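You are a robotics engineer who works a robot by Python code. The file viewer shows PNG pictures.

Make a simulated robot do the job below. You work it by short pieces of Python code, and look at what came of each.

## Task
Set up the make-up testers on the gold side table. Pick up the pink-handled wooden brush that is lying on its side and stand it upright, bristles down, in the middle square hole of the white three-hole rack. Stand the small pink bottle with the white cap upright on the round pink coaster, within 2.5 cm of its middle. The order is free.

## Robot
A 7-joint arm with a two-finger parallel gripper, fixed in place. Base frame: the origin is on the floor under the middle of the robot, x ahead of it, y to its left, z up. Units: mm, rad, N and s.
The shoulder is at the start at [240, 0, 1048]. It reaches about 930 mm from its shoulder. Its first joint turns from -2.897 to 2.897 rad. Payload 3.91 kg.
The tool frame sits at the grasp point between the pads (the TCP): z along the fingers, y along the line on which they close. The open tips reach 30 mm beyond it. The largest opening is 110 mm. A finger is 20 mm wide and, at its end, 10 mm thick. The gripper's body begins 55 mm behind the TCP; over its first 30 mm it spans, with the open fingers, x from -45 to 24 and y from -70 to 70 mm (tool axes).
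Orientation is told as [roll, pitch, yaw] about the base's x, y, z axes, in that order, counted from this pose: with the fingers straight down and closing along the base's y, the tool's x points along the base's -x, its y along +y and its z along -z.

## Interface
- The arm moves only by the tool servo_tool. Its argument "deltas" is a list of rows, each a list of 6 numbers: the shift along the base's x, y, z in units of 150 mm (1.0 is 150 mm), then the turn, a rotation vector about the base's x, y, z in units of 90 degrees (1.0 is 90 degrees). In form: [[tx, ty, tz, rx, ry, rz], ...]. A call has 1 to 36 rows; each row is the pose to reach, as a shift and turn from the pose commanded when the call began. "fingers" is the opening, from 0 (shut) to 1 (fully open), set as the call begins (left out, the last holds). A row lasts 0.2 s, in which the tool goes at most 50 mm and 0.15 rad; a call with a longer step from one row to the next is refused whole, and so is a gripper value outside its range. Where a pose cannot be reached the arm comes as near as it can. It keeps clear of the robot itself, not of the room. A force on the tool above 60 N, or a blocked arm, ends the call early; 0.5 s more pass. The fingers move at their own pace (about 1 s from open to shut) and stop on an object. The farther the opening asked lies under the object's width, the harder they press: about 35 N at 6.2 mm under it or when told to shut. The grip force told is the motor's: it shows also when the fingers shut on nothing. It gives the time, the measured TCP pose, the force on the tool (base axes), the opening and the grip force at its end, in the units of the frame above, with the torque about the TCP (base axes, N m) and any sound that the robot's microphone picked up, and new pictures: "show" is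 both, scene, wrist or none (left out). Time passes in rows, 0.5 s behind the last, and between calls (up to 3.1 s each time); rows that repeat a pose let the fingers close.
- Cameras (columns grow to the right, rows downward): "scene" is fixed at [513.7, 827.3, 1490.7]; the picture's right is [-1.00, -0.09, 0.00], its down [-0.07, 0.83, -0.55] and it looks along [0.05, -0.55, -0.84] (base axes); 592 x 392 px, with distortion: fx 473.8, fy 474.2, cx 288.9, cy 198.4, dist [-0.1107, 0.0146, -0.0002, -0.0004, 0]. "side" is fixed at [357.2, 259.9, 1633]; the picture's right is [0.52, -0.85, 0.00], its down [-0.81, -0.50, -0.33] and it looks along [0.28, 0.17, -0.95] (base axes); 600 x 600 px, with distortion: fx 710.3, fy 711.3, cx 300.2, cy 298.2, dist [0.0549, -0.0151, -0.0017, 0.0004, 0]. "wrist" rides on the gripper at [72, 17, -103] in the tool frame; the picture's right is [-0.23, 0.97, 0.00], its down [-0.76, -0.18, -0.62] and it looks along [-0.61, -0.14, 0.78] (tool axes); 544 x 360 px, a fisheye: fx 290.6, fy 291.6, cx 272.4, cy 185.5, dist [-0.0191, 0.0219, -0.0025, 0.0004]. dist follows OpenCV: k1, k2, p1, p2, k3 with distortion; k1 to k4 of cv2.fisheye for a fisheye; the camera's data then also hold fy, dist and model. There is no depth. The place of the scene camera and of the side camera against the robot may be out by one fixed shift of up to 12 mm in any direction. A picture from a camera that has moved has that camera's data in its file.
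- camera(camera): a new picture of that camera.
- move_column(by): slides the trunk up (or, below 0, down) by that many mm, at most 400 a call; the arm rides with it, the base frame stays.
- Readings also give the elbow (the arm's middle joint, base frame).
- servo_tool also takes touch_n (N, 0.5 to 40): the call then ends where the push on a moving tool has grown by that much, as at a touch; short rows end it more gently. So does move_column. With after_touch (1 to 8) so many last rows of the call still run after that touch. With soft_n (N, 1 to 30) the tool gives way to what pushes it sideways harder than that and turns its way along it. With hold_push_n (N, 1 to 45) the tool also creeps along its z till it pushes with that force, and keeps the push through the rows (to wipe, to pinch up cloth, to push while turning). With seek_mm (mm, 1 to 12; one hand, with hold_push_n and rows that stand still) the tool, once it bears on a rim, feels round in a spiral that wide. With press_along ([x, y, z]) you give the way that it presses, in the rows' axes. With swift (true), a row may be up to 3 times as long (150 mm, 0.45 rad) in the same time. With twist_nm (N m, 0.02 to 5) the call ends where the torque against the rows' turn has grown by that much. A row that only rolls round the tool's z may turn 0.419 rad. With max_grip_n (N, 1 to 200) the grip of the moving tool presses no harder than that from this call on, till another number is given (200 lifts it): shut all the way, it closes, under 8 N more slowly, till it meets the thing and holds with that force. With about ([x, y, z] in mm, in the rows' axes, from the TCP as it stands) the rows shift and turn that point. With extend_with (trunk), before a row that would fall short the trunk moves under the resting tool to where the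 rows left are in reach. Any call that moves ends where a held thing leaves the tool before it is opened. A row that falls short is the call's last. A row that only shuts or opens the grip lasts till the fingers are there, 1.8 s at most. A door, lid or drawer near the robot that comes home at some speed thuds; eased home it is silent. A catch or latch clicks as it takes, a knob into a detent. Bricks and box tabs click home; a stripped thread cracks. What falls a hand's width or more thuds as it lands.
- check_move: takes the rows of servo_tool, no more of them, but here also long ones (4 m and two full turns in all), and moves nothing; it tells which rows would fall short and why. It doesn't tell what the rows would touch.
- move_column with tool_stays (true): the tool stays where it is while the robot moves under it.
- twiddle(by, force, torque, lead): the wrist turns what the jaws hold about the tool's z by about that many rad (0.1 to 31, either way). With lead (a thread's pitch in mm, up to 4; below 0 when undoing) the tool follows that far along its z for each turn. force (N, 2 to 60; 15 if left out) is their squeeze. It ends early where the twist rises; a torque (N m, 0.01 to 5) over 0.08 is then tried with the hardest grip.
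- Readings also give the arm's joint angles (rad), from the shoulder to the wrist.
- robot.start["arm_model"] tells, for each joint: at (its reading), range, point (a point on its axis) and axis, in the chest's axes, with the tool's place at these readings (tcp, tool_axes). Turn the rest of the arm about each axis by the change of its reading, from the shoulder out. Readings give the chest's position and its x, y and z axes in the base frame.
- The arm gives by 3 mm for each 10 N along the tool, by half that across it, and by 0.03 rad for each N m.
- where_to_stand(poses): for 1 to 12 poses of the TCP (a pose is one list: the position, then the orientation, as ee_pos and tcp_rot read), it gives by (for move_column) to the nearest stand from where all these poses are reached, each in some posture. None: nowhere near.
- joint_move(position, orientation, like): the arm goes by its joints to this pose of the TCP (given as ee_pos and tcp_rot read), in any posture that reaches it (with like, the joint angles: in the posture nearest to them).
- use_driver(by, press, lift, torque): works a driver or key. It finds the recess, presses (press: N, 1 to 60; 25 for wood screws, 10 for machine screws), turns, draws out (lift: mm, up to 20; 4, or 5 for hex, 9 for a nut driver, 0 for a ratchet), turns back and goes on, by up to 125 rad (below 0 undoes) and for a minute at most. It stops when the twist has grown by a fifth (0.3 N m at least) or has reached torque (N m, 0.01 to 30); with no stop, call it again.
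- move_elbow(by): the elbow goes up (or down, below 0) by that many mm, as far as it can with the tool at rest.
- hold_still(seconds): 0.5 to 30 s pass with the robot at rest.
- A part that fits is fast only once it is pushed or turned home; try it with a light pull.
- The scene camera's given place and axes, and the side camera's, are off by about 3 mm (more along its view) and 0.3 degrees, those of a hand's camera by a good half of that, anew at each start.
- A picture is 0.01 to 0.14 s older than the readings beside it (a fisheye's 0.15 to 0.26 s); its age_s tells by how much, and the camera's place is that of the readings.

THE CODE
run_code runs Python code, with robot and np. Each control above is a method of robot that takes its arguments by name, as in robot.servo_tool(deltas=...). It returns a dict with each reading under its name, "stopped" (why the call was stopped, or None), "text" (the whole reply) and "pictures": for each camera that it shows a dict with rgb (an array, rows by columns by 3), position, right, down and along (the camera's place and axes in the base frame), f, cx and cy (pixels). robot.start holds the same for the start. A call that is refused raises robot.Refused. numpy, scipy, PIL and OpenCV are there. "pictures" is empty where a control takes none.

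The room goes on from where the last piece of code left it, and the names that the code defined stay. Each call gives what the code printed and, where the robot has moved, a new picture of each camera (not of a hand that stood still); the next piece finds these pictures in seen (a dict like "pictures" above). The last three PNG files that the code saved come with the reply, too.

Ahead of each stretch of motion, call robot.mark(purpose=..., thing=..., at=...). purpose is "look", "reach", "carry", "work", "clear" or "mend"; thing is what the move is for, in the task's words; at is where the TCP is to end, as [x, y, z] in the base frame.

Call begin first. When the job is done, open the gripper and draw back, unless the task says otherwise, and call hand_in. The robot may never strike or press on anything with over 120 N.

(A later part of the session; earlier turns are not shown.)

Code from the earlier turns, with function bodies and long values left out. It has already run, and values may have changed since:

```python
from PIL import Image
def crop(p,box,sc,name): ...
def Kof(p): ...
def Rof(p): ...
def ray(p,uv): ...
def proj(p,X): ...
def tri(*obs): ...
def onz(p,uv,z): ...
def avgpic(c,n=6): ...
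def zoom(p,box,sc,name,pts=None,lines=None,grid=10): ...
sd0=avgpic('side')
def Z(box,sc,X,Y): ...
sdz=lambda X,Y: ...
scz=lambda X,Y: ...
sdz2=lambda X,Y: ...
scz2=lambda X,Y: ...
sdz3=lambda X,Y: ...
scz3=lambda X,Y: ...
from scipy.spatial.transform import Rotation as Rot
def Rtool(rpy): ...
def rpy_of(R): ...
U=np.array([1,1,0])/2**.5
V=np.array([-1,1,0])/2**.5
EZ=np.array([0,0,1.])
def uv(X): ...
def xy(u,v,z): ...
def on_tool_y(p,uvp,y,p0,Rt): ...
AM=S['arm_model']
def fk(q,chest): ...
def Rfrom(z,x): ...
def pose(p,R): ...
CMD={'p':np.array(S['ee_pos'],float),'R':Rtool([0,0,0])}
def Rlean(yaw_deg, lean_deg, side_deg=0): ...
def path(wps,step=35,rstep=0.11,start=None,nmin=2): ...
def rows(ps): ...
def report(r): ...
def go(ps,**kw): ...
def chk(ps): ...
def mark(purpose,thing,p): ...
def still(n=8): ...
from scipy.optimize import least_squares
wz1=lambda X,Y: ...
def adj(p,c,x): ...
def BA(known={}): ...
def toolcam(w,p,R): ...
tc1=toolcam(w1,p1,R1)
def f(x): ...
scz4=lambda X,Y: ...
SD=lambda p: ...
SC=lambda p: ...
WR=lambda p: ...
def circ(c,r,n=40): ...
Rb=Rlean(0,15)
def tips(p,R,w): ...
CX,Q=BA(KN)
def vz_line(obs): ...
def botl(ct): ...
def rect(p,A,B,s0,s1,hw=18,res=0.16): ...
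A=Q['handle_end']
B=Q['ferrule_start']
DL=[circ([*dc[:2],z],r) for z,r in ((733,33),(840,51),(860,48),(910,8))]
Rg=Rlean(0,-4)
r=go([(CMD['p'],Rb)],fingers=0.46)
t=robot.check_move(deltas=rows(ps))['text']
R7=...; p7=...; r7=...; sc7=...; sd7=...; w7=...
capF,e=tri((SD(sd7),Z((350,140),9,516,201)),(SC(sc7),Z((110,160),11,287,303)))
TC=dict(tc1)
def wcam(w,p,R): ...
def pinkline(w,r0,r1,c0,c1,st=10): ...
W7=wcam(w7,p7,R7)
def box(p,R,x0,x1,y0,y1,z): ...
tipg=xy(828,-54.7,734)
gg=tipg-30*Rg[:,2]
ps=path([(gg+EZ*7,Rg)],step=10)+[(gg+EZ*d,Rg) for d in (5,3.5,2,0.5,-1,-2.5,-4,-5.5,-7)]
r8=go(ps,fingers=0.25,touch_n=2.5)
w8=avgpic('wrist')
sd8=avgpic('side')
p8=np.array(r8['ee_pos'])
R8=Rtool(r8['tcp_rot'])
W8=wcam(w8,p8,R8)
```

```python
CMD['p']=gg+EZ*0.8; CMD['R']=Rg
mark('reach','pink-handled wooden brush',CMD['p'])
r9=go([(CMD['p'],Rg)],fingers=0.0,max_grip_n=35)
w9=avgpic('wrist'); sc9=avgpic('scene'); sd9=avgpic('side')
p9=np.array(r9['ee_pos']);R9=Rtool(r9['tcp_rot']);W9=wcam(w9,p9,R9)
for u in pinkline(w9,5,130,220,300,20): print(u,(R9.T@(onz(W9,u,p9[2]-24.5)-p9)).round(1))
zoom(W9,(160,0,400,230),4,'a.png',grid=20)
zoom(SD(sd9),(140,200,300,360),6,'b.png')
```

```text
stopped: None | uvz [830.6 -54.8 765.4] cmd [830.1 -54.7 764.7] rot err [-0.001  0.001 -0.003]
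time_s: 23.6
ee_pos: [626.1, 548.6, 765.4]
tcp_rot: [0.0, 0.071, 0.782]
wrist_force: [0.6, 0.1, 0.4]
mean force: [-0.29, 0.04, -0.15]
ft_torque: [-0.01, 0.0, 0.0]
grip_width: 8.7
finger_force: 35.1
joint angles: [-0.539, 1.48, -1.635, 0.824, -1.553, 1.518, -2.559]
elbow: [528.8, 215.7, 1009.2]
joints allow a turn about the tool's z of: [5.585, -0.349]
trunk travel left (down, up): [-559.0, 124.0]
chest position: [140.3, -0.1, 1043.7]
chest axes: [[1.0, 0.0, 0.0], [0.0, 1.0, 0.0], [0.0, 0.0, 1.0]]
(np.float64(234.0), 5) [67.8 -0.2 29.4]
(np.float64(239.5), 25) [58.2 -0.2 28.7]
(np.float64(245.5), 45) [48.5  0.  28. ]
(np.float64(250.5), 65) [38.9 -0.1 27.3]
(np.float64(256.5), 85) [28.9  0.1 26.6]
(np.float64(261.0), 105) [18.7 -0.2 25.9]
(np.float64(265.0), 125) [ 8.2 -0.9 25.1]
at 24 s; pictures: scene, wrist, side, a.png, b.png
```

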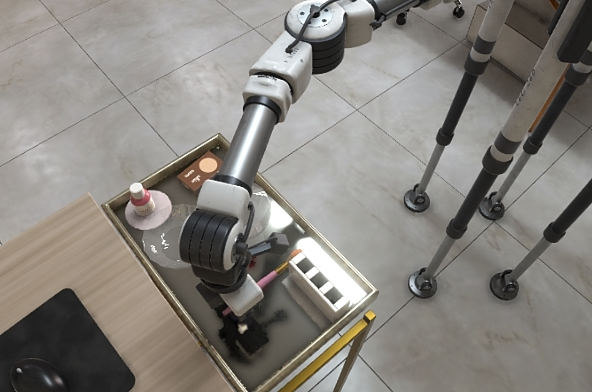

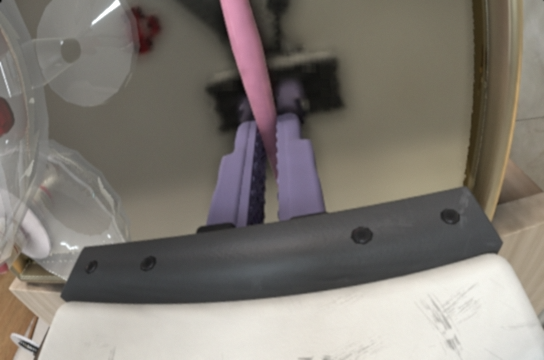

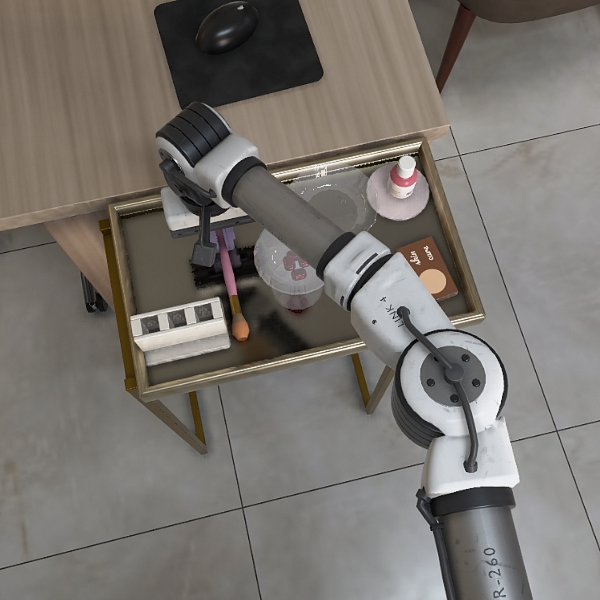

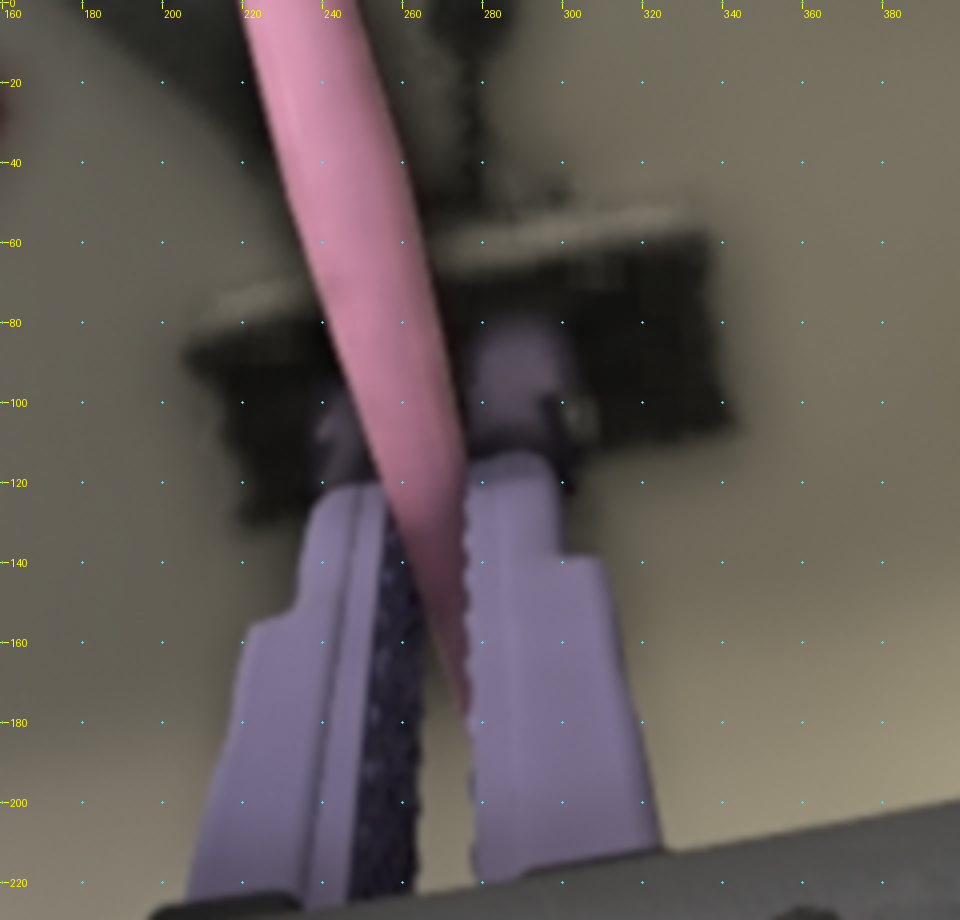

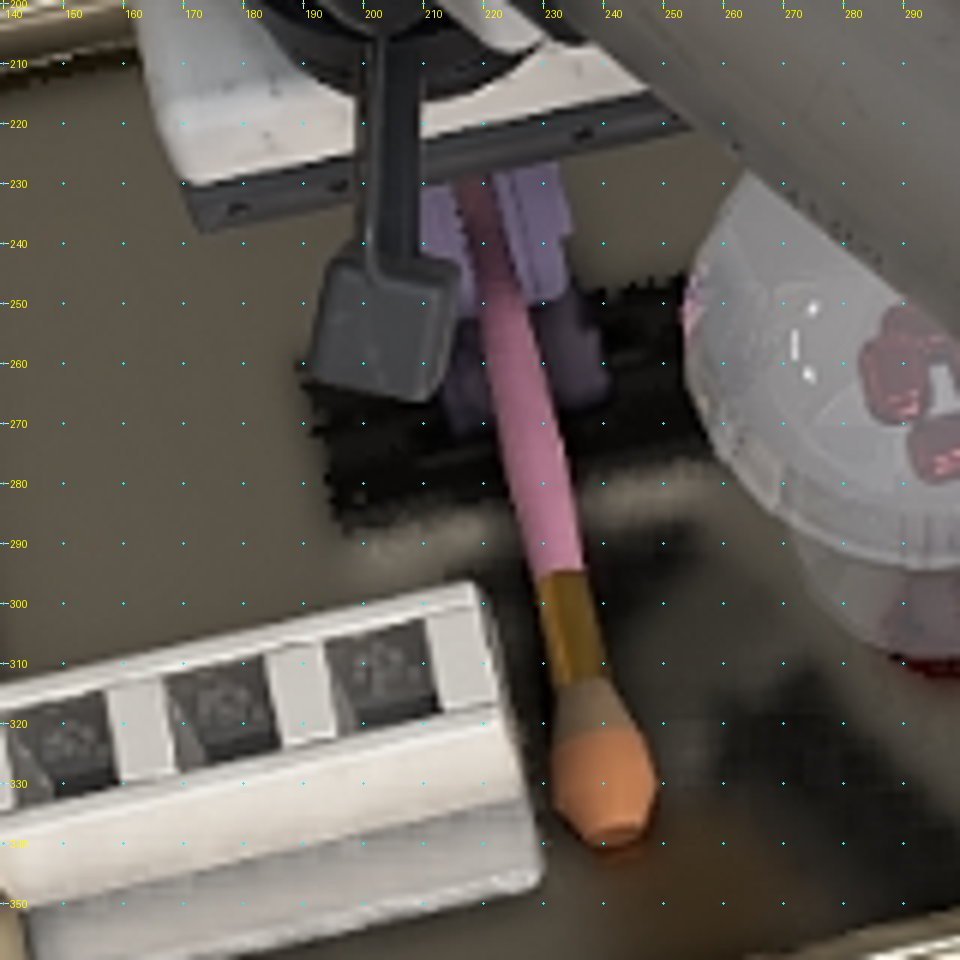

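```python
HC=np.mean([Q['h2_'+k] for k in 'abcd'],0); print(uv(HC))
tipT=np.array([139,0,29.6])
def ik(p,R,q0,chest,ez):
    def f(q):
        pp,RR,pts=fk(q,chest); return np.r_[pp-p,200*Rot.from_matrix(RR@R.T).as_rotvec(),.3*(pts[3][2]-ez),.01*(q-q0)]
    s=least_squares(f,q0); return s.x,s.cost
chest=np.array(r9['chest position'])
for yaw in (0,25):
    Ri=Rlean(yaw,88.3)
    for dz in (13,-55):
        for ez in (850,900,950,1000,1100,1200):
            q,cst=ik(HC+EZ*dz-Ri@tipT,Ri,np.array([-.3,1.4,-1.7,2.0,-2.8,1.4,-1.5]),chest,ez); print(yaw,dz,ez,q.round(2),round(cst,2),uv(fk(q,chest)[2][3]).round())
def carry(yaw):
    Ri=Rlean(yaw,88.3); hov=HC+EZ*13-Ri@tipT
    return path([(xy(834,-59,800),Rg),(xy(836,-57,850),Rlean(0,-3)),(xy(815,-15,915),Rlean(yaw*.25,20)),(xy(760,uv(hov)[1]-2,952),Rlean(yaw*.65,55)),(hov+EZ*14+U*12,Rlean(yaw*.95,82)),(hov,Ri)],step=28,rstep=0.11)
for yaw in (0,25):
    ps=carry(yaw); print(len(ps)); chk(ps+[(ps[-1][0]-EZ*70,ps[-1][1])])
for p,R in carry(0): print(uv(p).round(),uv(p+R@tipT).round())
```

```text
[721.51206372  16.41539719 792.83143324]
0 13 850 [-0.13  1.   -1.57  2.22 -3.56  1.51 -1.9 ] 0.0 [ 433. -326.  850.]
0 13 900 [-0.14  1.17 -1.65  2.22 -3.48  1.57 -1.75] 0.0 [ 455. -340.  900.]
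0 13 950 [-0.16  1.32 -1.72  2.22 -3.4   1.61 -1.6 ] 0.0 [ 472. -345.  950.]
0 13 1000 [-0.19  1.47 -1.79  2.22 -3.32  1.65 -1.45] 0.0 [ 485. -342. 1000.]
0 13 1100 [-0.28  1.76 -1.95  2.22 -3.14  1.67 -1.15] 0.0 [ 497. -313. 1100.]
0 13 1200 [-0.46  2.08 -2.19  2.22 -2.93  1.63 -0.79] 0.0 [ 487. -247. 1200.]
0 -55 850 [-0.09  1.02 -1.77  2.15 -3.66  1.48 -1.72] 0.0 [ 425. -338.  850.]
0 -55 900 [-0.13  1.19 -1.84  2.15 -3.58  1.55 -1.57] 0.0 [ 453. -343.  900.]
0 -55 950 [-0.19  1.34 -1.91  2.15 -3.49  1.61 -1.42] 0.0 [ 476. -339.  950.]
0 -55 1000 [-0.25  1.49 -1.99  2.15 -3.39  1.66 -1.27] 0.0 [ 493. -326. 1000.]
0 -55 1100 [-0.41  1.78 -2.19  2.15 -3.17  1.71 -0.93] 0.0 [ 512. -273. 1100.]
0 -55 1200 [-0.76  2.1  -2.56  2.15 -2.87  1.65 -0.48] 0.0 [ 496. -159. 1200.]
25 13 850 [ 0.18  1.01 -1.61  2.28 -3.27  0.87 -2.04] 0.0 [ 373. -399.  850.]
25 13 900 [ 0.16  1.17 -1.68  2.28 -3.33  0.9  -1.83] 0.0 [ 391. -418.  900.]
25 13 950 [ 0.14  1.32 -1.74  2.28 -3.38  0.93 -1.63] 0.0 [ 407. -427.  950.]
25 13 1000 [ 0.11  1.47 -1.81  2.28 -3.41  0.97 -1.46] 0.0 [ 420. -427. 1000.]
25 13 1100 [ 0.02  1.76 -1.95  2.28 -3.45  1.06 -1.11] 0.0 [ 441. -403. 1100.]
25 13 1200 [-0.16  2.08 -2.18  2.28 -3.45  1.17 -0.73] 0.0 [ 450. -337. 1200.]
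25 -55 850 [ 0.22  1.03 -1.8   2.2  -3.53  0.8  -1.81] 0.0 [ 362. -408.  850.]
25 -55 900 [ 0.17  1.19 -1.87  2.2  -3.58  0.87 -1.6 ] 0.0 [ 388. -420.  900.]
25 -55 950 [ 0.11  1.34 -1.93  2.2  -3.61  0.94 -1.41] 0.0 [ 412. -422.  950.]
25 -55 1000 [ 0.05  1.49 -2.01  2.2  -3.63  1.02 -1.24] 0.0 [ 433. -414. 1000.]
25 -55 1100 [-0.12  1.78 -2.19  2.2  -3.61  1.17 -0.9 ] 0.0 [ 468. -367. 1100.]
25 -55 1200 [-0.46  2.1  -2.55  2.2  -3.51  1.36 -0.47] 0.0 [ 485. -254. 1200.]
20
every row is in reach
20
would fall short: row 17, 18, 19, 20, 21 (row 17: joint 5 at its end (1 is at the shoulder); short by 3.0 mm and 0.035 rad; another posture of the arm reaches the last pose; with extend_with the robot looks for a place from which the rows are in reach)
[831. -57. 775.] [691. -57. 755.]
[834. -59. 795.] [693. -59. 775.]
[835. -59. 823.] [695. -59. 802.]
[836. -57. 849.] [696. -57. 827.]
[834. -51. 870.] [697. -51. 834.]
[828. -38. 889.] [696. -38. 838.]
[821. -24. 905.] [694. -24. 841.]
[814. -14. 916.] [695. -14. 839.]
[806.  -7. 925.] [696.  -7. 836.]
[797.  -0. 933.] [697.  -0. 833.]
[788.   6. 940.] [698.   6. 830.]
[777.  10. 946.] [700.  10. 826.]
[767.  13. 950.] [703.  13. 823.]
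[756.  15. 953.] [706.  15. 820.]
[745.  15. 955.] [709.  15. 818.]
[733.  16. 958.] [712.  16. 817.]
[721.  16. 959.] [714.  16. 817.]
[709.  16. 960.] [718.  16. 818.]
[700.  16. 952.] [720.  16. 812.]
[696.  16. 946.] [722.  16. 806.]
at 24 s; pictures: scene, wrist, side
```

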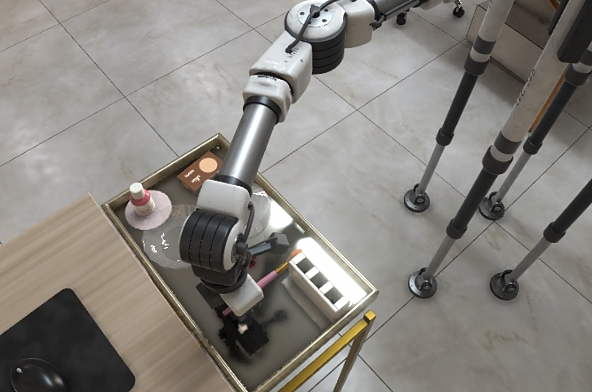

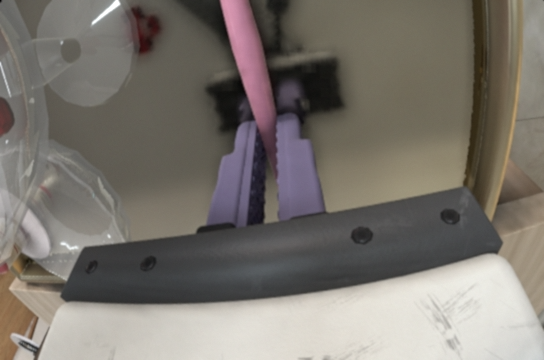

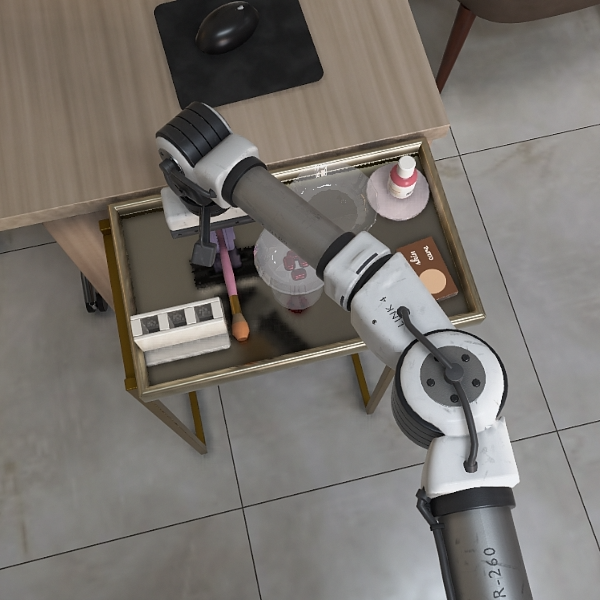

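```python
LIM=np.array(AM['range'])
def ik2(p,R,q0,chest,q5):
    def f(q):
        pp,RR,pts=fk(q,chest); return np.r_[pp-p,200*Rot.from_matrix(RR@R.T).as_rotvec(),50*(q[4]-q5),.01*(q-q0)]
    s=least_squares(f,q0,max_nfev=30); return s.x,s.cost
from scipy.optimize import minimize
def best(p,R,chest,q0):
    def eq(x):
        pp,RR,_=fk(x[:7],chest); return np.r_[(pp-p)/300,Rot.from_matrix(RR@R.T).as_rotvec()]
    s=minimize(lambda x:-x[7],np.r_[q0,0],constraints=[{'type':'eq','fun':eq},{'type':'ineq','fun':lambda x:np.r_[x[:7]-LIM[:,0]-x[7],LIM[:,1]-x[:7]-x[7]]}],method='SLSQP')
    return s.x
for tz in (0,-100,-200,-300):
    for yaw in (10,0,-10,-20,-30):
        Ri=Rlean(yaw,88.3); o=[]
        for dz in (13,-55):
            x=best(HC+EZ*dz-Ri@tipT,Ri,chest+EZ*tz,np.array([-.46,2.0,-2.1,2.2,-2.8,1.6,-.8])); o.append(f"m={x[7]:.2f} q={x[:7].round(2)} el={uv(fk(x[:7],chest+EZ*tz)[2][3]).round()}")
        print(tz,yaw,*o)
```

```text
0 10 m=-0.15 q=[-0.62  2.32 -2.51  2.27 -3.02  1.44 -0.46] el=[ 453. -195. 1267.] m=-0.18 q=[-0.82  2.18 -2.74  2.2  -3.04  1.55 -0.32] el=[ 482. -145. 1224.]
0 0 m=-0.00 q=[-0.55  2.17 -2.29  2.22 -2.87  1.61 -0.68] el=[ 478. -218. 1227.] m=-0.00 q=[-0.77  2.1  -2.57  2.15 -2.87  1.65 -0.47] el=[ 495. -157. 1201.]
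0 -10 m=0.11 q=[-0.57  2.05 -2.18  2.14 -2.75  1.78 -0.79] el=[ 497. -214. 1192.] m=0.13 q=[-0.74  2.01 -2.43  2.07 -2.73  1.78 -0.59] el=[ 508. -161. 1173.]
0 -20 m=0.12 q=[-0.67  2.04 -2.2   2.04 -2.57  1.88 -0.77] el=[ 501. -178. 1188.] m=0.15 q=[-0.82  1.98 -2.42  1.97 -2.54  1.86 -0.59] el=[ 509. -134. 1164.]
0 -30 m=0.09 q=[-0.82  2.08 -2.3   1.91 -2.33  1.92 -0.7 ] el=[ 495. -132. 1198.] m=0.11 q=[-0.93  1.98 -2.45  1.85 -2.32  1.9  -0.57] el=[ 504.  -99. 1162.]
-100 10 m=-0.07 q=[-0.16  2.23 -1.89  2.31 -2.93  1.31 -0.92] el=[ 425. -314. 1156.] m=-0.15 q=[-0.44  2.31 -2.29  2.29 -3.01  1.4  -0.61] el=[ 444. -240. 1169.]
-100 0 m=0.05 q=[-0.25  2.12 -1.83  2.26 -2.81  1.55 -1.05] el=[ 456. -301. 1122.] m=0.00 q=[-0.43  2.16 -2.14  2.24 -2.86  1.59 -0.8 ] el=[ 470. -249. 1129.]
-100 -10 m=0.13 q=[-0.36  2.04 -1.81  2.18 -2.73  1.77 -1.11] el=[ 480. -274. 1098.] m=0.11 q=[-0.49  2.05 -2.06  2.16 -2.75  1.77 -0.9 ] el=[ 491. -236. 1096.]
-100 -20 m=0.10 q=[-0.49  2.07 -1.87  2.07 -2.59  1.91 -1.06] el=[ 488. -232. 1105.] m=0.11 q=[-0.61  2.05 -2.09  2.06 -2.58  1.9  -0.86] el=[ 497. -198. 1095.]
-100 -30 m=0.03 q=[-0.64  2.14 -1.99  1.95 -2.39  1.98 -0.96] el=[ 483. -184. 1124.] m=0.06 q=[-0.76  2.1  -2.2   1.93 -2.35  1.94 -0.78] el=[ 492. -151. 1108.]
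-200 10 m=0.13 q=[ 0.01  2.04 -1.45  2.26 -2.73  1.27 -1.37] el=[ 420. -373. 1009.] m=-0.01 q=[-0.07  2.18 -1.73  2.3  -2.87  1.29 -1.06] el=[ 419. -339. 1044.]
-200 0 m=0.16 q=[-0.13  2.   -1.46  2.21 -2.7   1.54 -1.4 ] el=[ 449. -340.  998.] m=0.08 q=[-0.19  2.08 -1.7   2.25 -2.78  1.54 -1.16] el=[ 452. -318. 1016.]
-200 -10 m=0.18 q=[-0.27  1.99 -1.49  2.13 -2.68  1.77 -1.41] el=[ 472. -302.  992.] m=0.14 q=[-0.31  2.02 -1.7   2.17 -2.72  1.77 -1.21] el=[ 476. -287.  996.]
-200 -20 m=0.10 q=[-0.39  2.07 -1.58  2.03 -2.58  1.91 -1.33] el=[ 476. -260. 1015.] m=0.10 q=[-0.45  2.07 -1.77  2.07 -2.59  1.91 -1.14] el=[ 483. -243. 1009.]
-200 -30 m=0.00 q=[-0.52  2.16 -1.71  1.9  -2.43  2.   -1.23] el=[ 471. -216. 1039.] m=0.02 q=[-0.59  2.15 -1.9   1.94 -2.4   1.99 -1.05] el=[ 479. -196. 1030.]
-300 10 m=0.29 q=[-0.06  1.87 -1.12  2.12 -2.57  1.35 -1.78] el=[ 445. -371.  865.] m=0.19 q=[ 0.    1.97 -1.34  2.22 -2.67  1.29 -1.51] el=[ 425. -378.  892.]
-300 0 m=0.25 q=[-0.17  1.91 -1.17  2.08 -2.61  1.58 -1.73] el=[ 462. -336.  878.] m=0.19 q=[-0.13  1.97 -1.36  2.18 -2.67  1.55 -1.51] el=[ 452. -343.  890.]
-300 -10 m=0.21 q=[-0.29  1.95 -1.22  2.   -2.65  1.78 -1.7 ] el=[ 475. -299.  888.] m=0.19 q=[-0.26  1.97 -1.4   2.1  -2.67  1.77 -1.51] el=[ 472. -305.  889.]
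-300 -20 m=0.10 q=[-0.37  2.07 -1.34  1.9  -2.58  1.91 -1.6 ] el=[ 471. -264.  922.] m=0.10 q=[-0.37  2.07 -1.5   2.   -2.58  1.91 -1.41] el=[ 473. -264.  917.]
-300 -30 m=-0.00 q=[-0.48  2.17 -1.48  1.78 -2.49  2.01 -1.51] el=[ 463. -225.  948.] m=0.00 q=[-0.5   2.16 -1.63  1.87 -2.45  2.01 -1.32] el=[ 467. -221.  943.]
at 24 s; pictures: none, as the robot has not moved
```

```python
YAW=-18
Ri=Rlean(YAW,88.3); hov=HC+EZ*16-Ri@tipT
def bytip(t,yaw,lean): R=Rlean(yaw,lean); return (xy(*t)-R@tipT,R)
ps=path([(xy(834,-59,800),Rg),(xy(836,-57,850),Rlean(0,-3)),bytip((696,-14,842),-2,20),bytip((706,12,830),-10,55),bytip((719,16,820),-17,82),(hov,Ri)],step=28,rstep=0.10)
t=robot.check_move(deltas=rows(ps+[(hov-EZ*d,Ri) for d in (25,50,75)]+[(hov-EZ*72-Ri[:,2]*50,Ri)]))['text']; print(len(ps),t)
if 'every row' in t:
    mark('carry','pink-handled wooden brush',hov-EZ*70)
    r10=go(ps+[ps[-1]])
    w10=avgpic('wrist'); sc10=avgpic('scene'); sd10=avgpic('side')
    p10=np.array(r10['ee_pos']);R10=Rtool(r10['tcp_rot'])
    print(pinkline(w9,5,130,200,320,20));print(pinkline(w10,5,130,200,320,20))
    def brushL(tip,a): return [[tip,tip+171*a],circ(tip,6.5),circ(tip+12*a,10.6)]
    hole=[[Q['h2_'+k] for k in 'abcda']]
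    zoom(SD(sd10),(110,240,240,370),8,'a.png',lines=brushL(p10+R10@tipT,EZ))
    zoom(SC(sc10),(280,200,370,320),9,'b.png',lines=brushL(p10+R10@tipT,EZ))
```

```text
21 every row is in reach
stopped: None | uvz [698.   26.  947.7] cmd [697.3  24.3 948.6] rot err [ 0.    -0.001  0.002]
time_s: 28.5
ee_pos: [475.2, 511.9, 947.7]
tcp_rot: [-0.004, -1.542, 0.477]
wrist_force: [0.0, 0.5, -1.2]
ft_torque: [0.02, 0.01, -0.02]
grip_width: 8.6
finger_force: 34.8
joint angles: [-0.576, 1.943, -2.086, 2.063, -2.716, 1.92, -0.897]
elbow: [511.8, 213.6, 1155.2]
joints allow a turn about the tool's z of: [4.014, -2.269]
trunk travel left (down, up): [-559.0, 124.0]
chest position: [140.3, -0.1, 1043.5]
chest axes: [[1.0, 0.0, -0.0001], [0.0, 1.0, 0.0001], [0.0001, -0.0001, 1.0]]
[(np.float64(234.0), 5), (np.float64(239.5), 25), (np.float64(245.5), 45), (np.float64(250.5), 65), (np.float64(256.5), 85), (np.float64(261.0), 105), (np.float64(265.0), 125)]
[(np.float64(234.0), 5), (np.float64(239.5), 25), (np.float64(244.5), 45), (np.float64(250.0), 65), (np.float64(255.0), 85), (np.float64(260.5), 105), (np.float64(263.5), 125)]
at 28 s; pictures: scene, wrist, side, a.png, b.png
```

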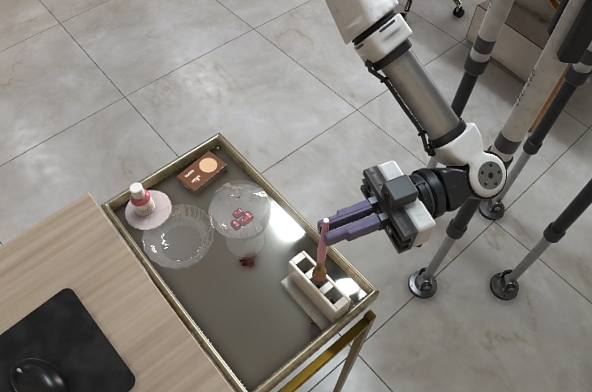

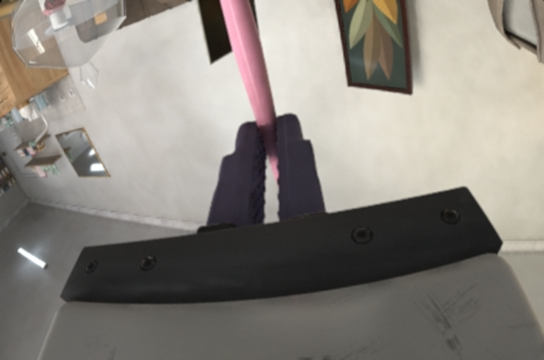

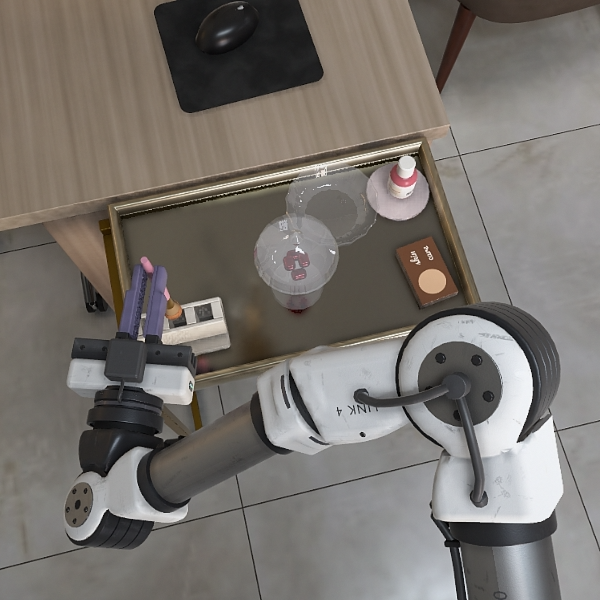

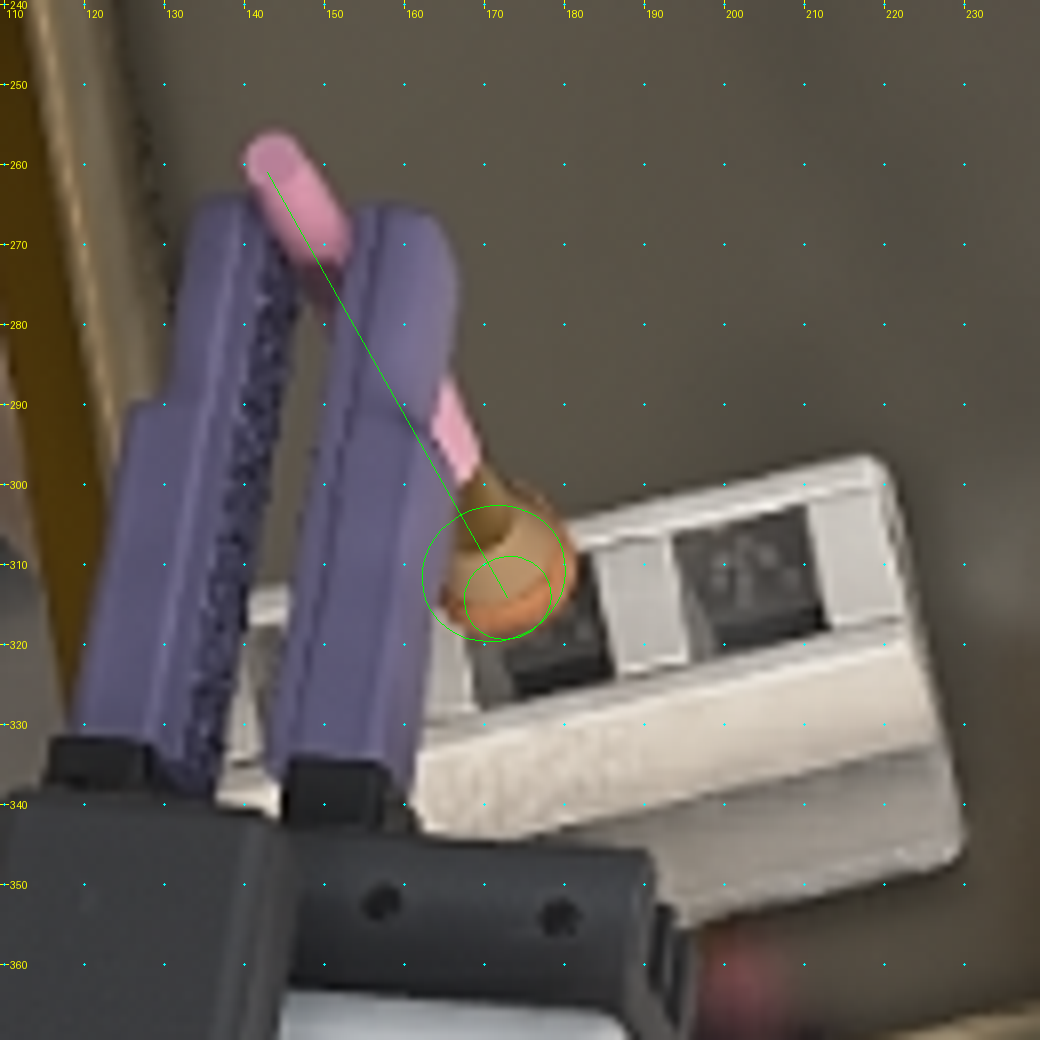

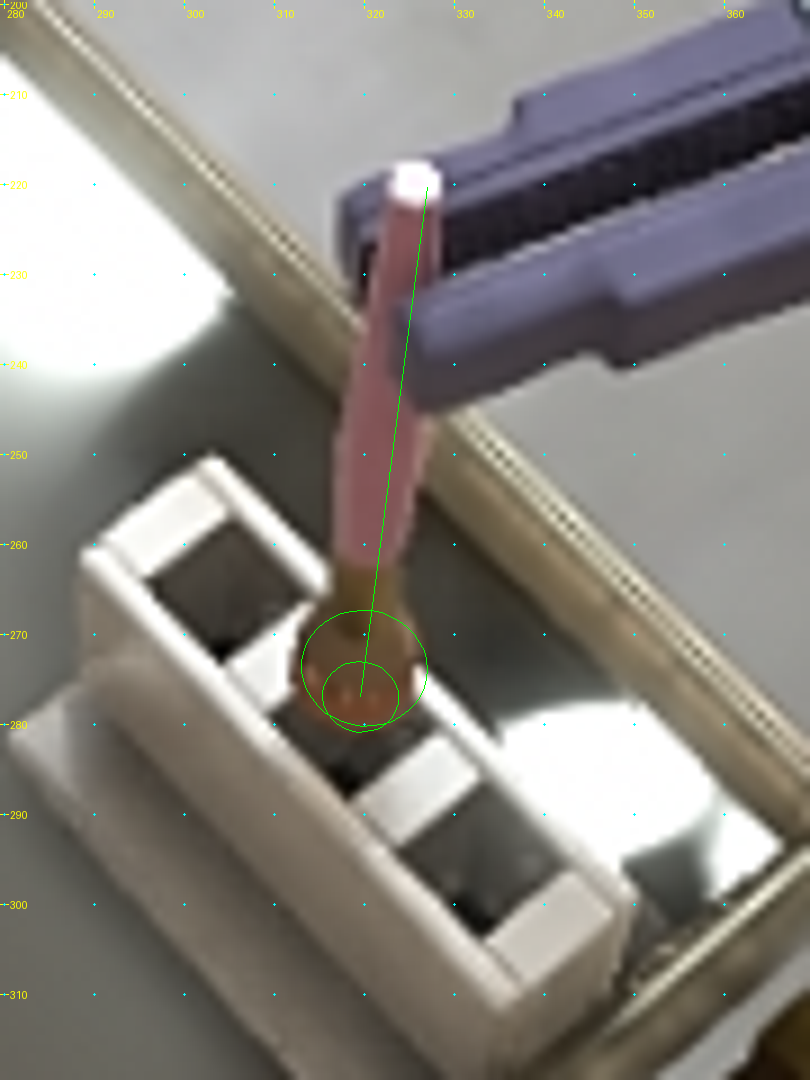

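```python
top,e=tri((SD(sd10),Z((110,240),8,273,158)),(SC(sc10),Z((280,200),9,415,182))); print('top',uv(top).round(1),e)
hd,e=tri((SD(sd10),(172.8,309.5)),(SC(sc10),(318.8,273.2))); print('head',uv(hd).round(1),e,'hole',uv(HC).round(1))
def headL(c,a=EZ): return [circ(c+a*h,r) for h,r in((-3.5,10.6),(3.5,10.6))]
zoom(SD(sd10),(155,290,200,335),20,'a.png',grid=5)
zoom(SC(sc10),(300,255,340,295),22,'b.png',grid=5)
zoom(SD(sd10),(155,290,200,335),14,'t1.png',lines=headL(hd)+hole,grid=0);zoom(SC(sc10),(297,252,342,297),14,'t2.png',lines=headL(hd)+hole,grid=0)
Image.fromarray(np.hstack([np.array(Image.open('t1.png')),np.array(Image.open('t2.png'))])).save('c.png')
import os; os.remove('t1.png'); os.remove('t2.png')
```

```text
top [723.5  16.9 980.1] [0.1, 0.1]
head [723.5  16.2 820.4] [0.3, 0.3] hole [721.5  16.4 792.8]
at 28 s; pictures: a.png, b.png, c.png
```

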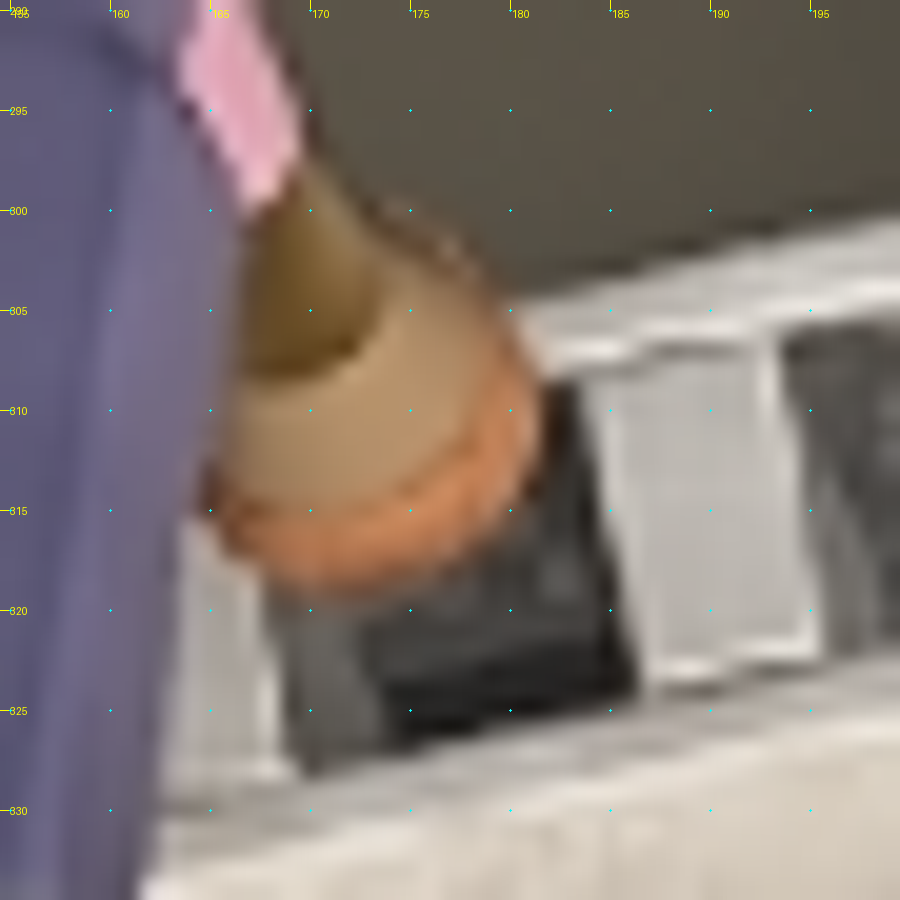

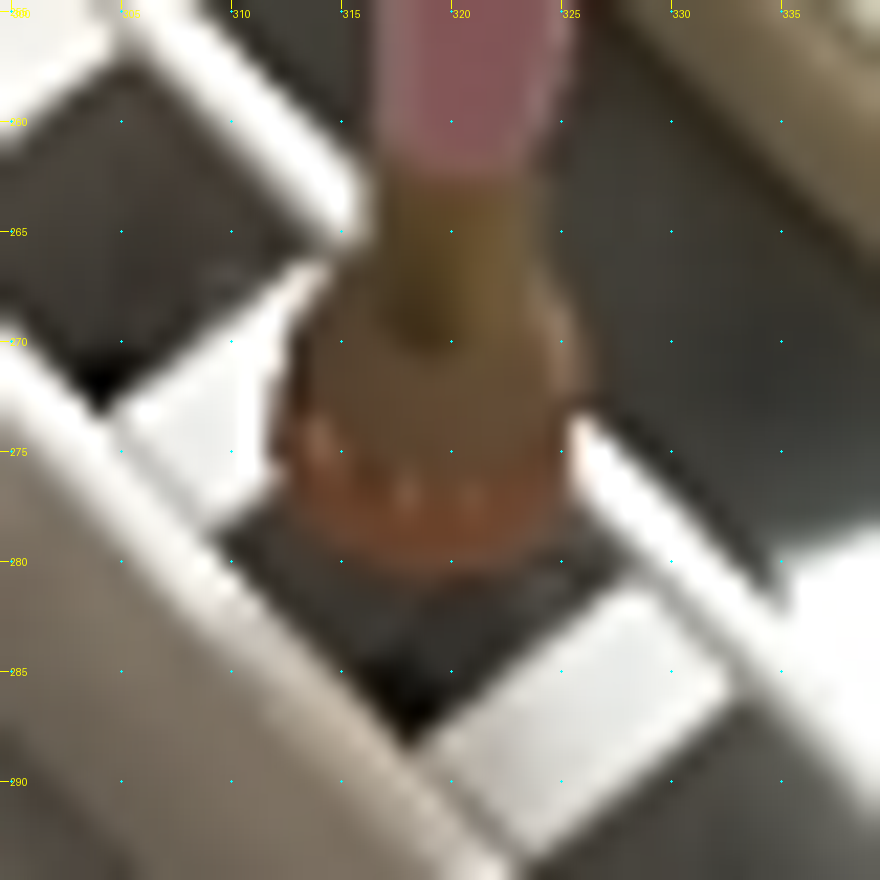

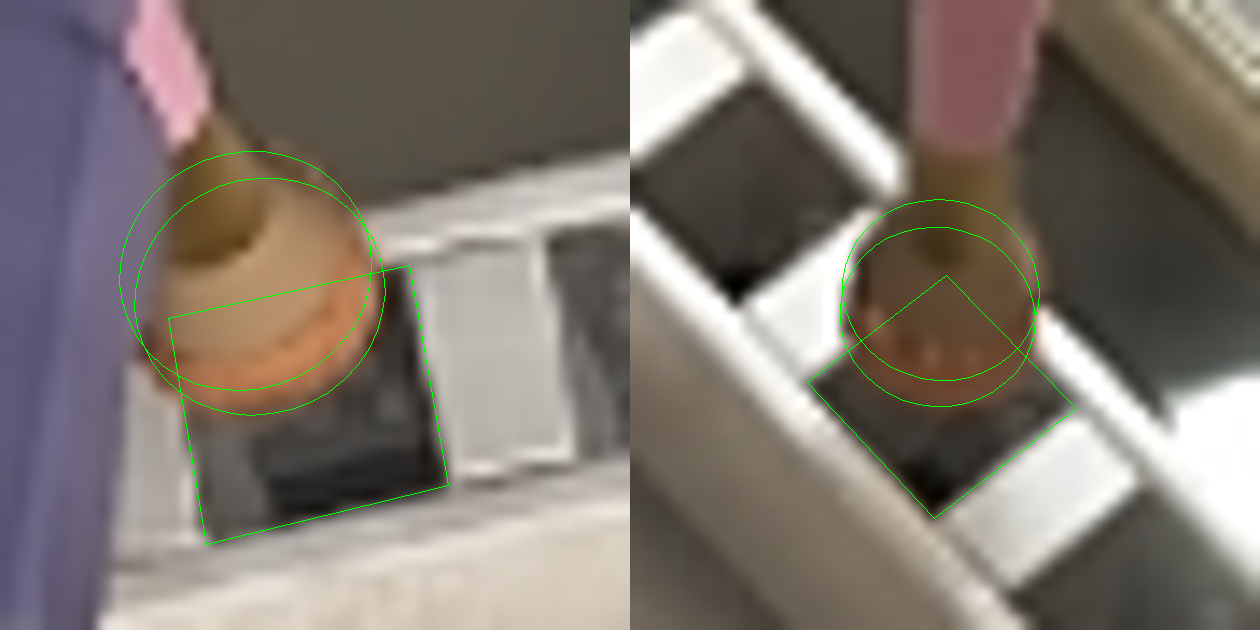

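```python
c=hov+xy(-1.8,-0.4,0)
mark('carry','pink-handled wooden brush',c-EZ*70)
ds=[4,8,12,15,17,19,21,23,25,27,29,32,35,39,44,49,54,58,61,64,66,68,70,72,74,76,78]
r11=go([(c-EZ*d,Ri) for d in ds],touch_n=2.5)
w11=avgpic('wrist'); sc11=avgpic('scene'); sd11=avgpic('side')
p11=np.array(r11['ee_pos']);R11=Rtool(r11['tcp_rot'])
print('went down',p10[2]-p11[2]);print(pinkline(w11,5,130,200,320,20))
zoom(SD(sd11),(120,250,240,370),8,'a.png',lines=hole)
zoom(SC(sc11),(275,220,365,330),9,'b.png',lines=hole)
```

```text
stopped: stopped in row 24: the force on the tool changed by as much as was asked; the commanded pose now lies on the row's line, as far along as the tool got | uvz [694.2  24.3 880.8] cmd [694.2  24.3 880.8] rot err [0. 0. 0.]
time_s: 33.8
ee_pos: [473.7, 508.0, 880.8]
tcp_rot: [0.003, -1.541, 0.47]
wrist_force: [-0.1, 0.1, 0.5]
ft_torque: [0.08, 0.02, 0.01]
grip_width: 8.6
finger_force: 34.4
joint angles: [-0.698, 1.894, -2.286, 2.004, -2.702, 1.913, -0.719]
elbow: [488.0, 245.6, 1135.4]
joints allow a turn about the tool's z of: [3.84, -2.443]
trunk travel left (down, up): [-560.0, 123.0]
chest position: [140.4, -0.4, 1044.1]
chest axes: [[1.0, 0.0, 0.0], [0.0, 1.0, 0.0], [0.0, 0.0, 1.0]]
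stopped in row 24: the force on the tool changed by as much as was asked; the commanded pose now lies on the row's line, as far along as the tool got
went down 66.90000000000009
[(np.float64(234.5), 5), (np.float64(240.5), 25), (np.float64(245.5), 45), (np.float64(250.5), 65), (np.float64(256.0), 85), (np.float64(260.0), 105), (np.float64(264.5), 125)]
at 34 s; pictures: scene, wrist, side, a.png, b.png
```

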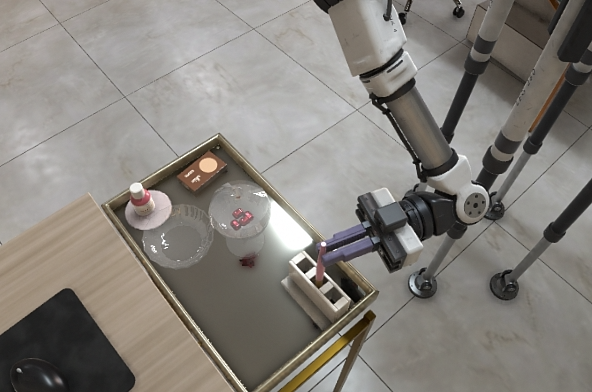

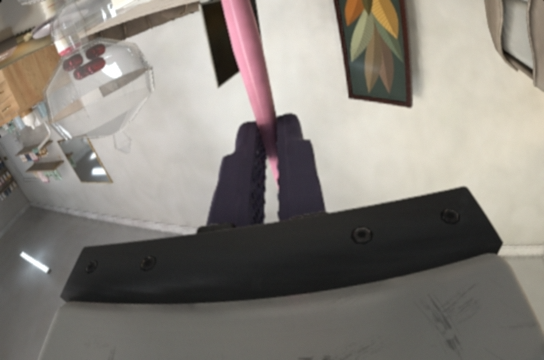

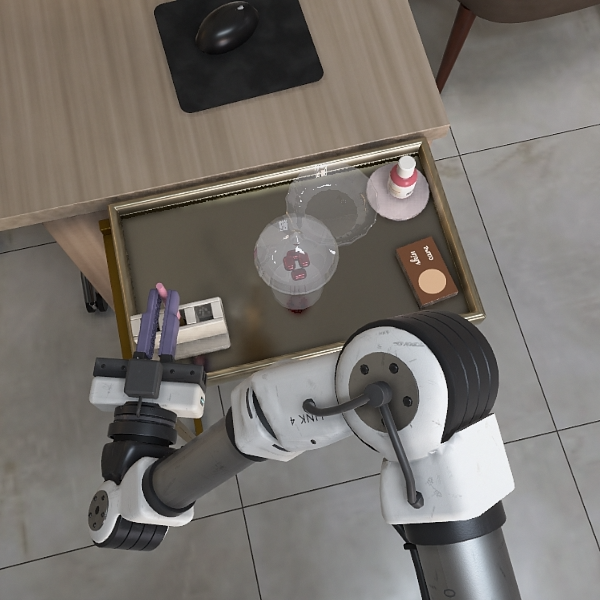

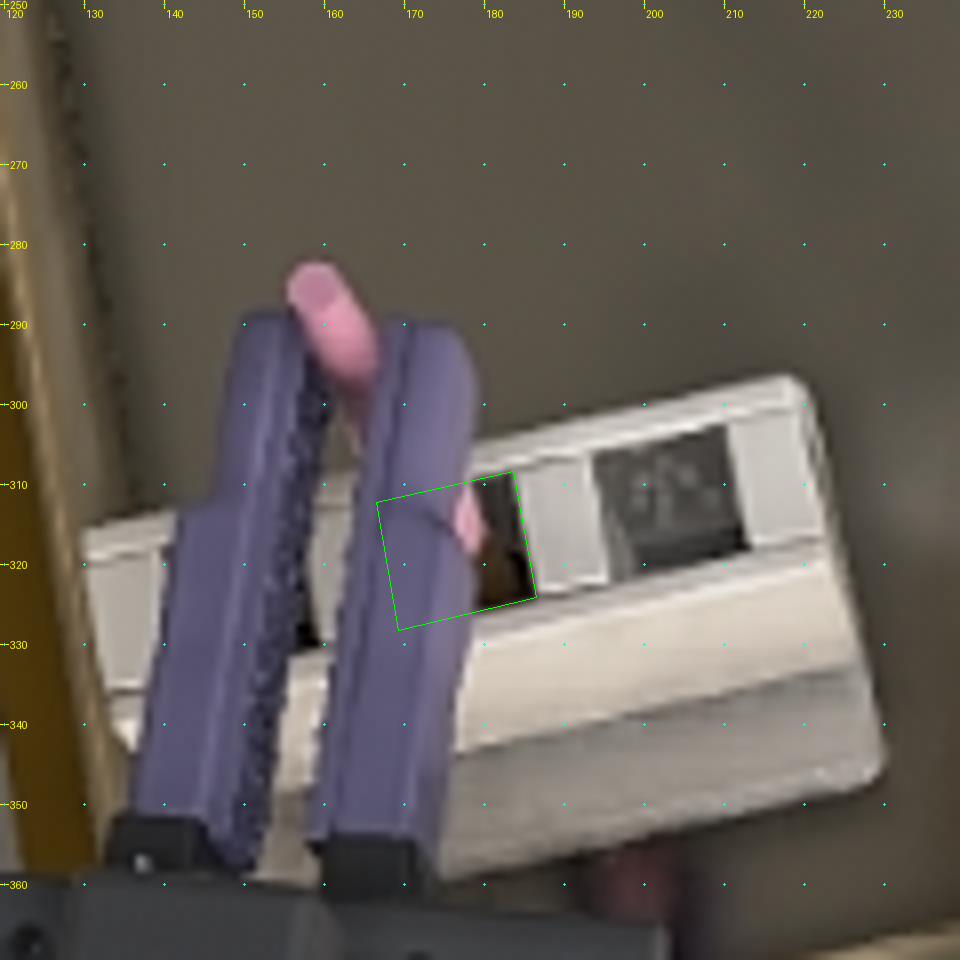

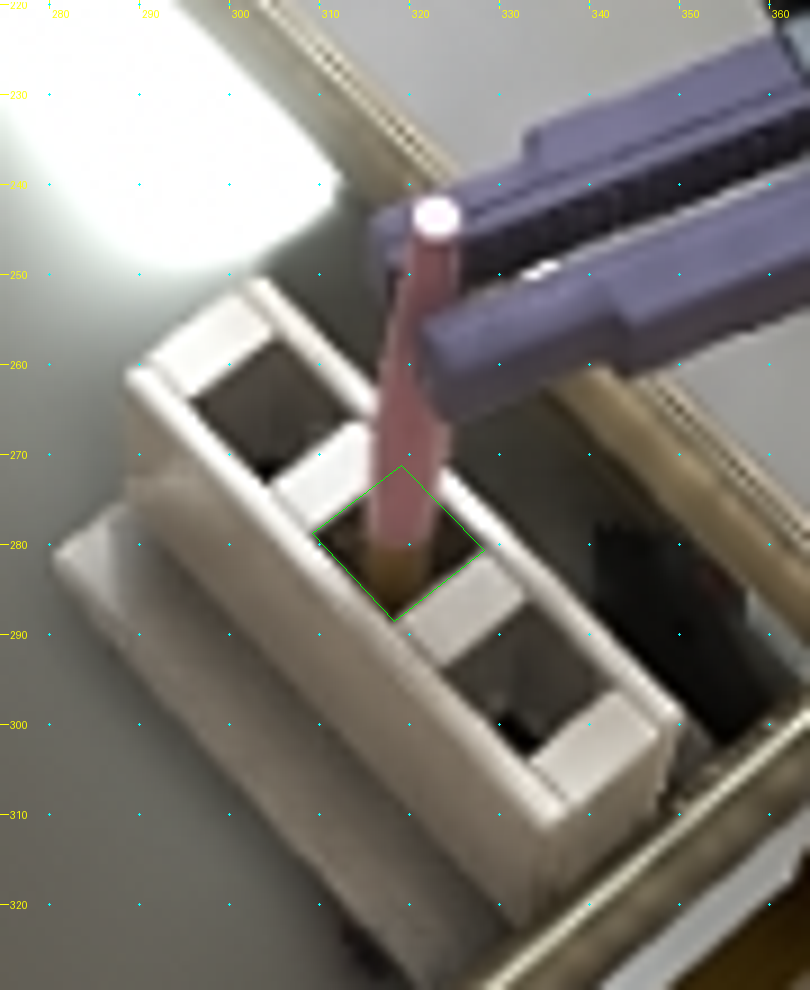

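```python
CMD['p']=c-EZ*67.5; CMD['R']=Ri
end=CMD['p']-Ri[:,2]*95+EZ*35
ps=path([(CMD['p']-Ri[:,2]*45+EZ*8,Ri),(end,Ri)],step=25)
t=robot.check_move(deltas=rows(ps))['text']; print(t)
if 'every row' not in t:
    ps=path([(CMD['p']-Ri[:,2]*45+EZ*8,Ri),(end,Rlean(-12,80))],step=25)
    t=robot.check_move(deltas=rows(ps))['text']; print(t)
if 'every row' in t:
    mark('clear','pink-handled wooden brush',end)
    r=go([(CMD['p'],Ri)],fingers=0.75)
    if r['grip_width']>60:
        r12=go(ps)
        w12=avgpic('wrist'); sc12=avgpic('scene'); sd12=avgpic('side')
        zoom(SD(sd12),(120,250,240,370),8,'a.png',lines=hole)
        zoom(SC(sc12),(275,220,365,330),9,'b.png',lines=hole)
        Image.fromarray(np.vstack([sd0['rgb'][130:410,90:500],sd12['rgb'][130:410,90:500]])).resize((820,1120),Image.BICUBIC).save('c.png')
```

```text
every row is in reach
stopped: None | uvz [694.8  24.3 882.1] cmd [695.5  23.9 881.1] rot err [ 0.001 -0.001  0.003]
time_s: 35.0
ee_pos: [474.1, 508.5, 882.1]
tcp_rot: [0.012, -1.542, 0.462]
wrist_force: [-0.1, 0.6, -0.6]
mean force: [-0.16, -0.18, 0.05]
ft_torque: [0.02, -0.03, -0.01]
grip_width: 82.3
finger_force: 0.1
joint angles: [-0.7, 1.894, -2.286, 2.005, -2.702, 1.915, -0.719]
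elbow: [488.0, 245.6, 1135.4]
joints allow a turn about the tool's z of: [3.84, -2.443]
trunk travel left (down, up): [-560.0, 123.0]
chest position: [140.4, -0.4, 1044.2]
chest axes: [[1.0, 0.0, 0.0], [0.0, 1.0, 0.0], [0.0, 0.0, 1.0]]
stopped: None | uvz [604.4  53.  920.3] cmd [605.2  53.2 919. ] rot err [ 0.001 -0.001  0.005]
time_s: 36.6
ee_pos: [389.9, 464.9, 920.3]
tcp_rot: [0.014, -1.542, 0.462]
wrist_force: [0.5, -1.0, -0.3]
ft_torque: [-0.02, 0.02, 0.04]
grip_width: 82.3
finger_force: 0.1
joint angles: [-0.927, 2.101, -2.346, 2.192, -2.342, 2.009, -0.492]
elbow: [412.0, 274.0, 1206.5]
joints allow a turn about the tool's z of: [3.491, -2.443]
trunk travel left (down, up): [-560.0, 123.0]
chest position: [140.3, -0.4, 1044.4]
chest axes: [[1.0, 0.0, 0.0001], [0.0, 1.0, 0.0001], [-0.0001, -0.0001, 1.0]]
at 37 s; pictures: scene, wrist, side, a.png, b.png, c.png
```

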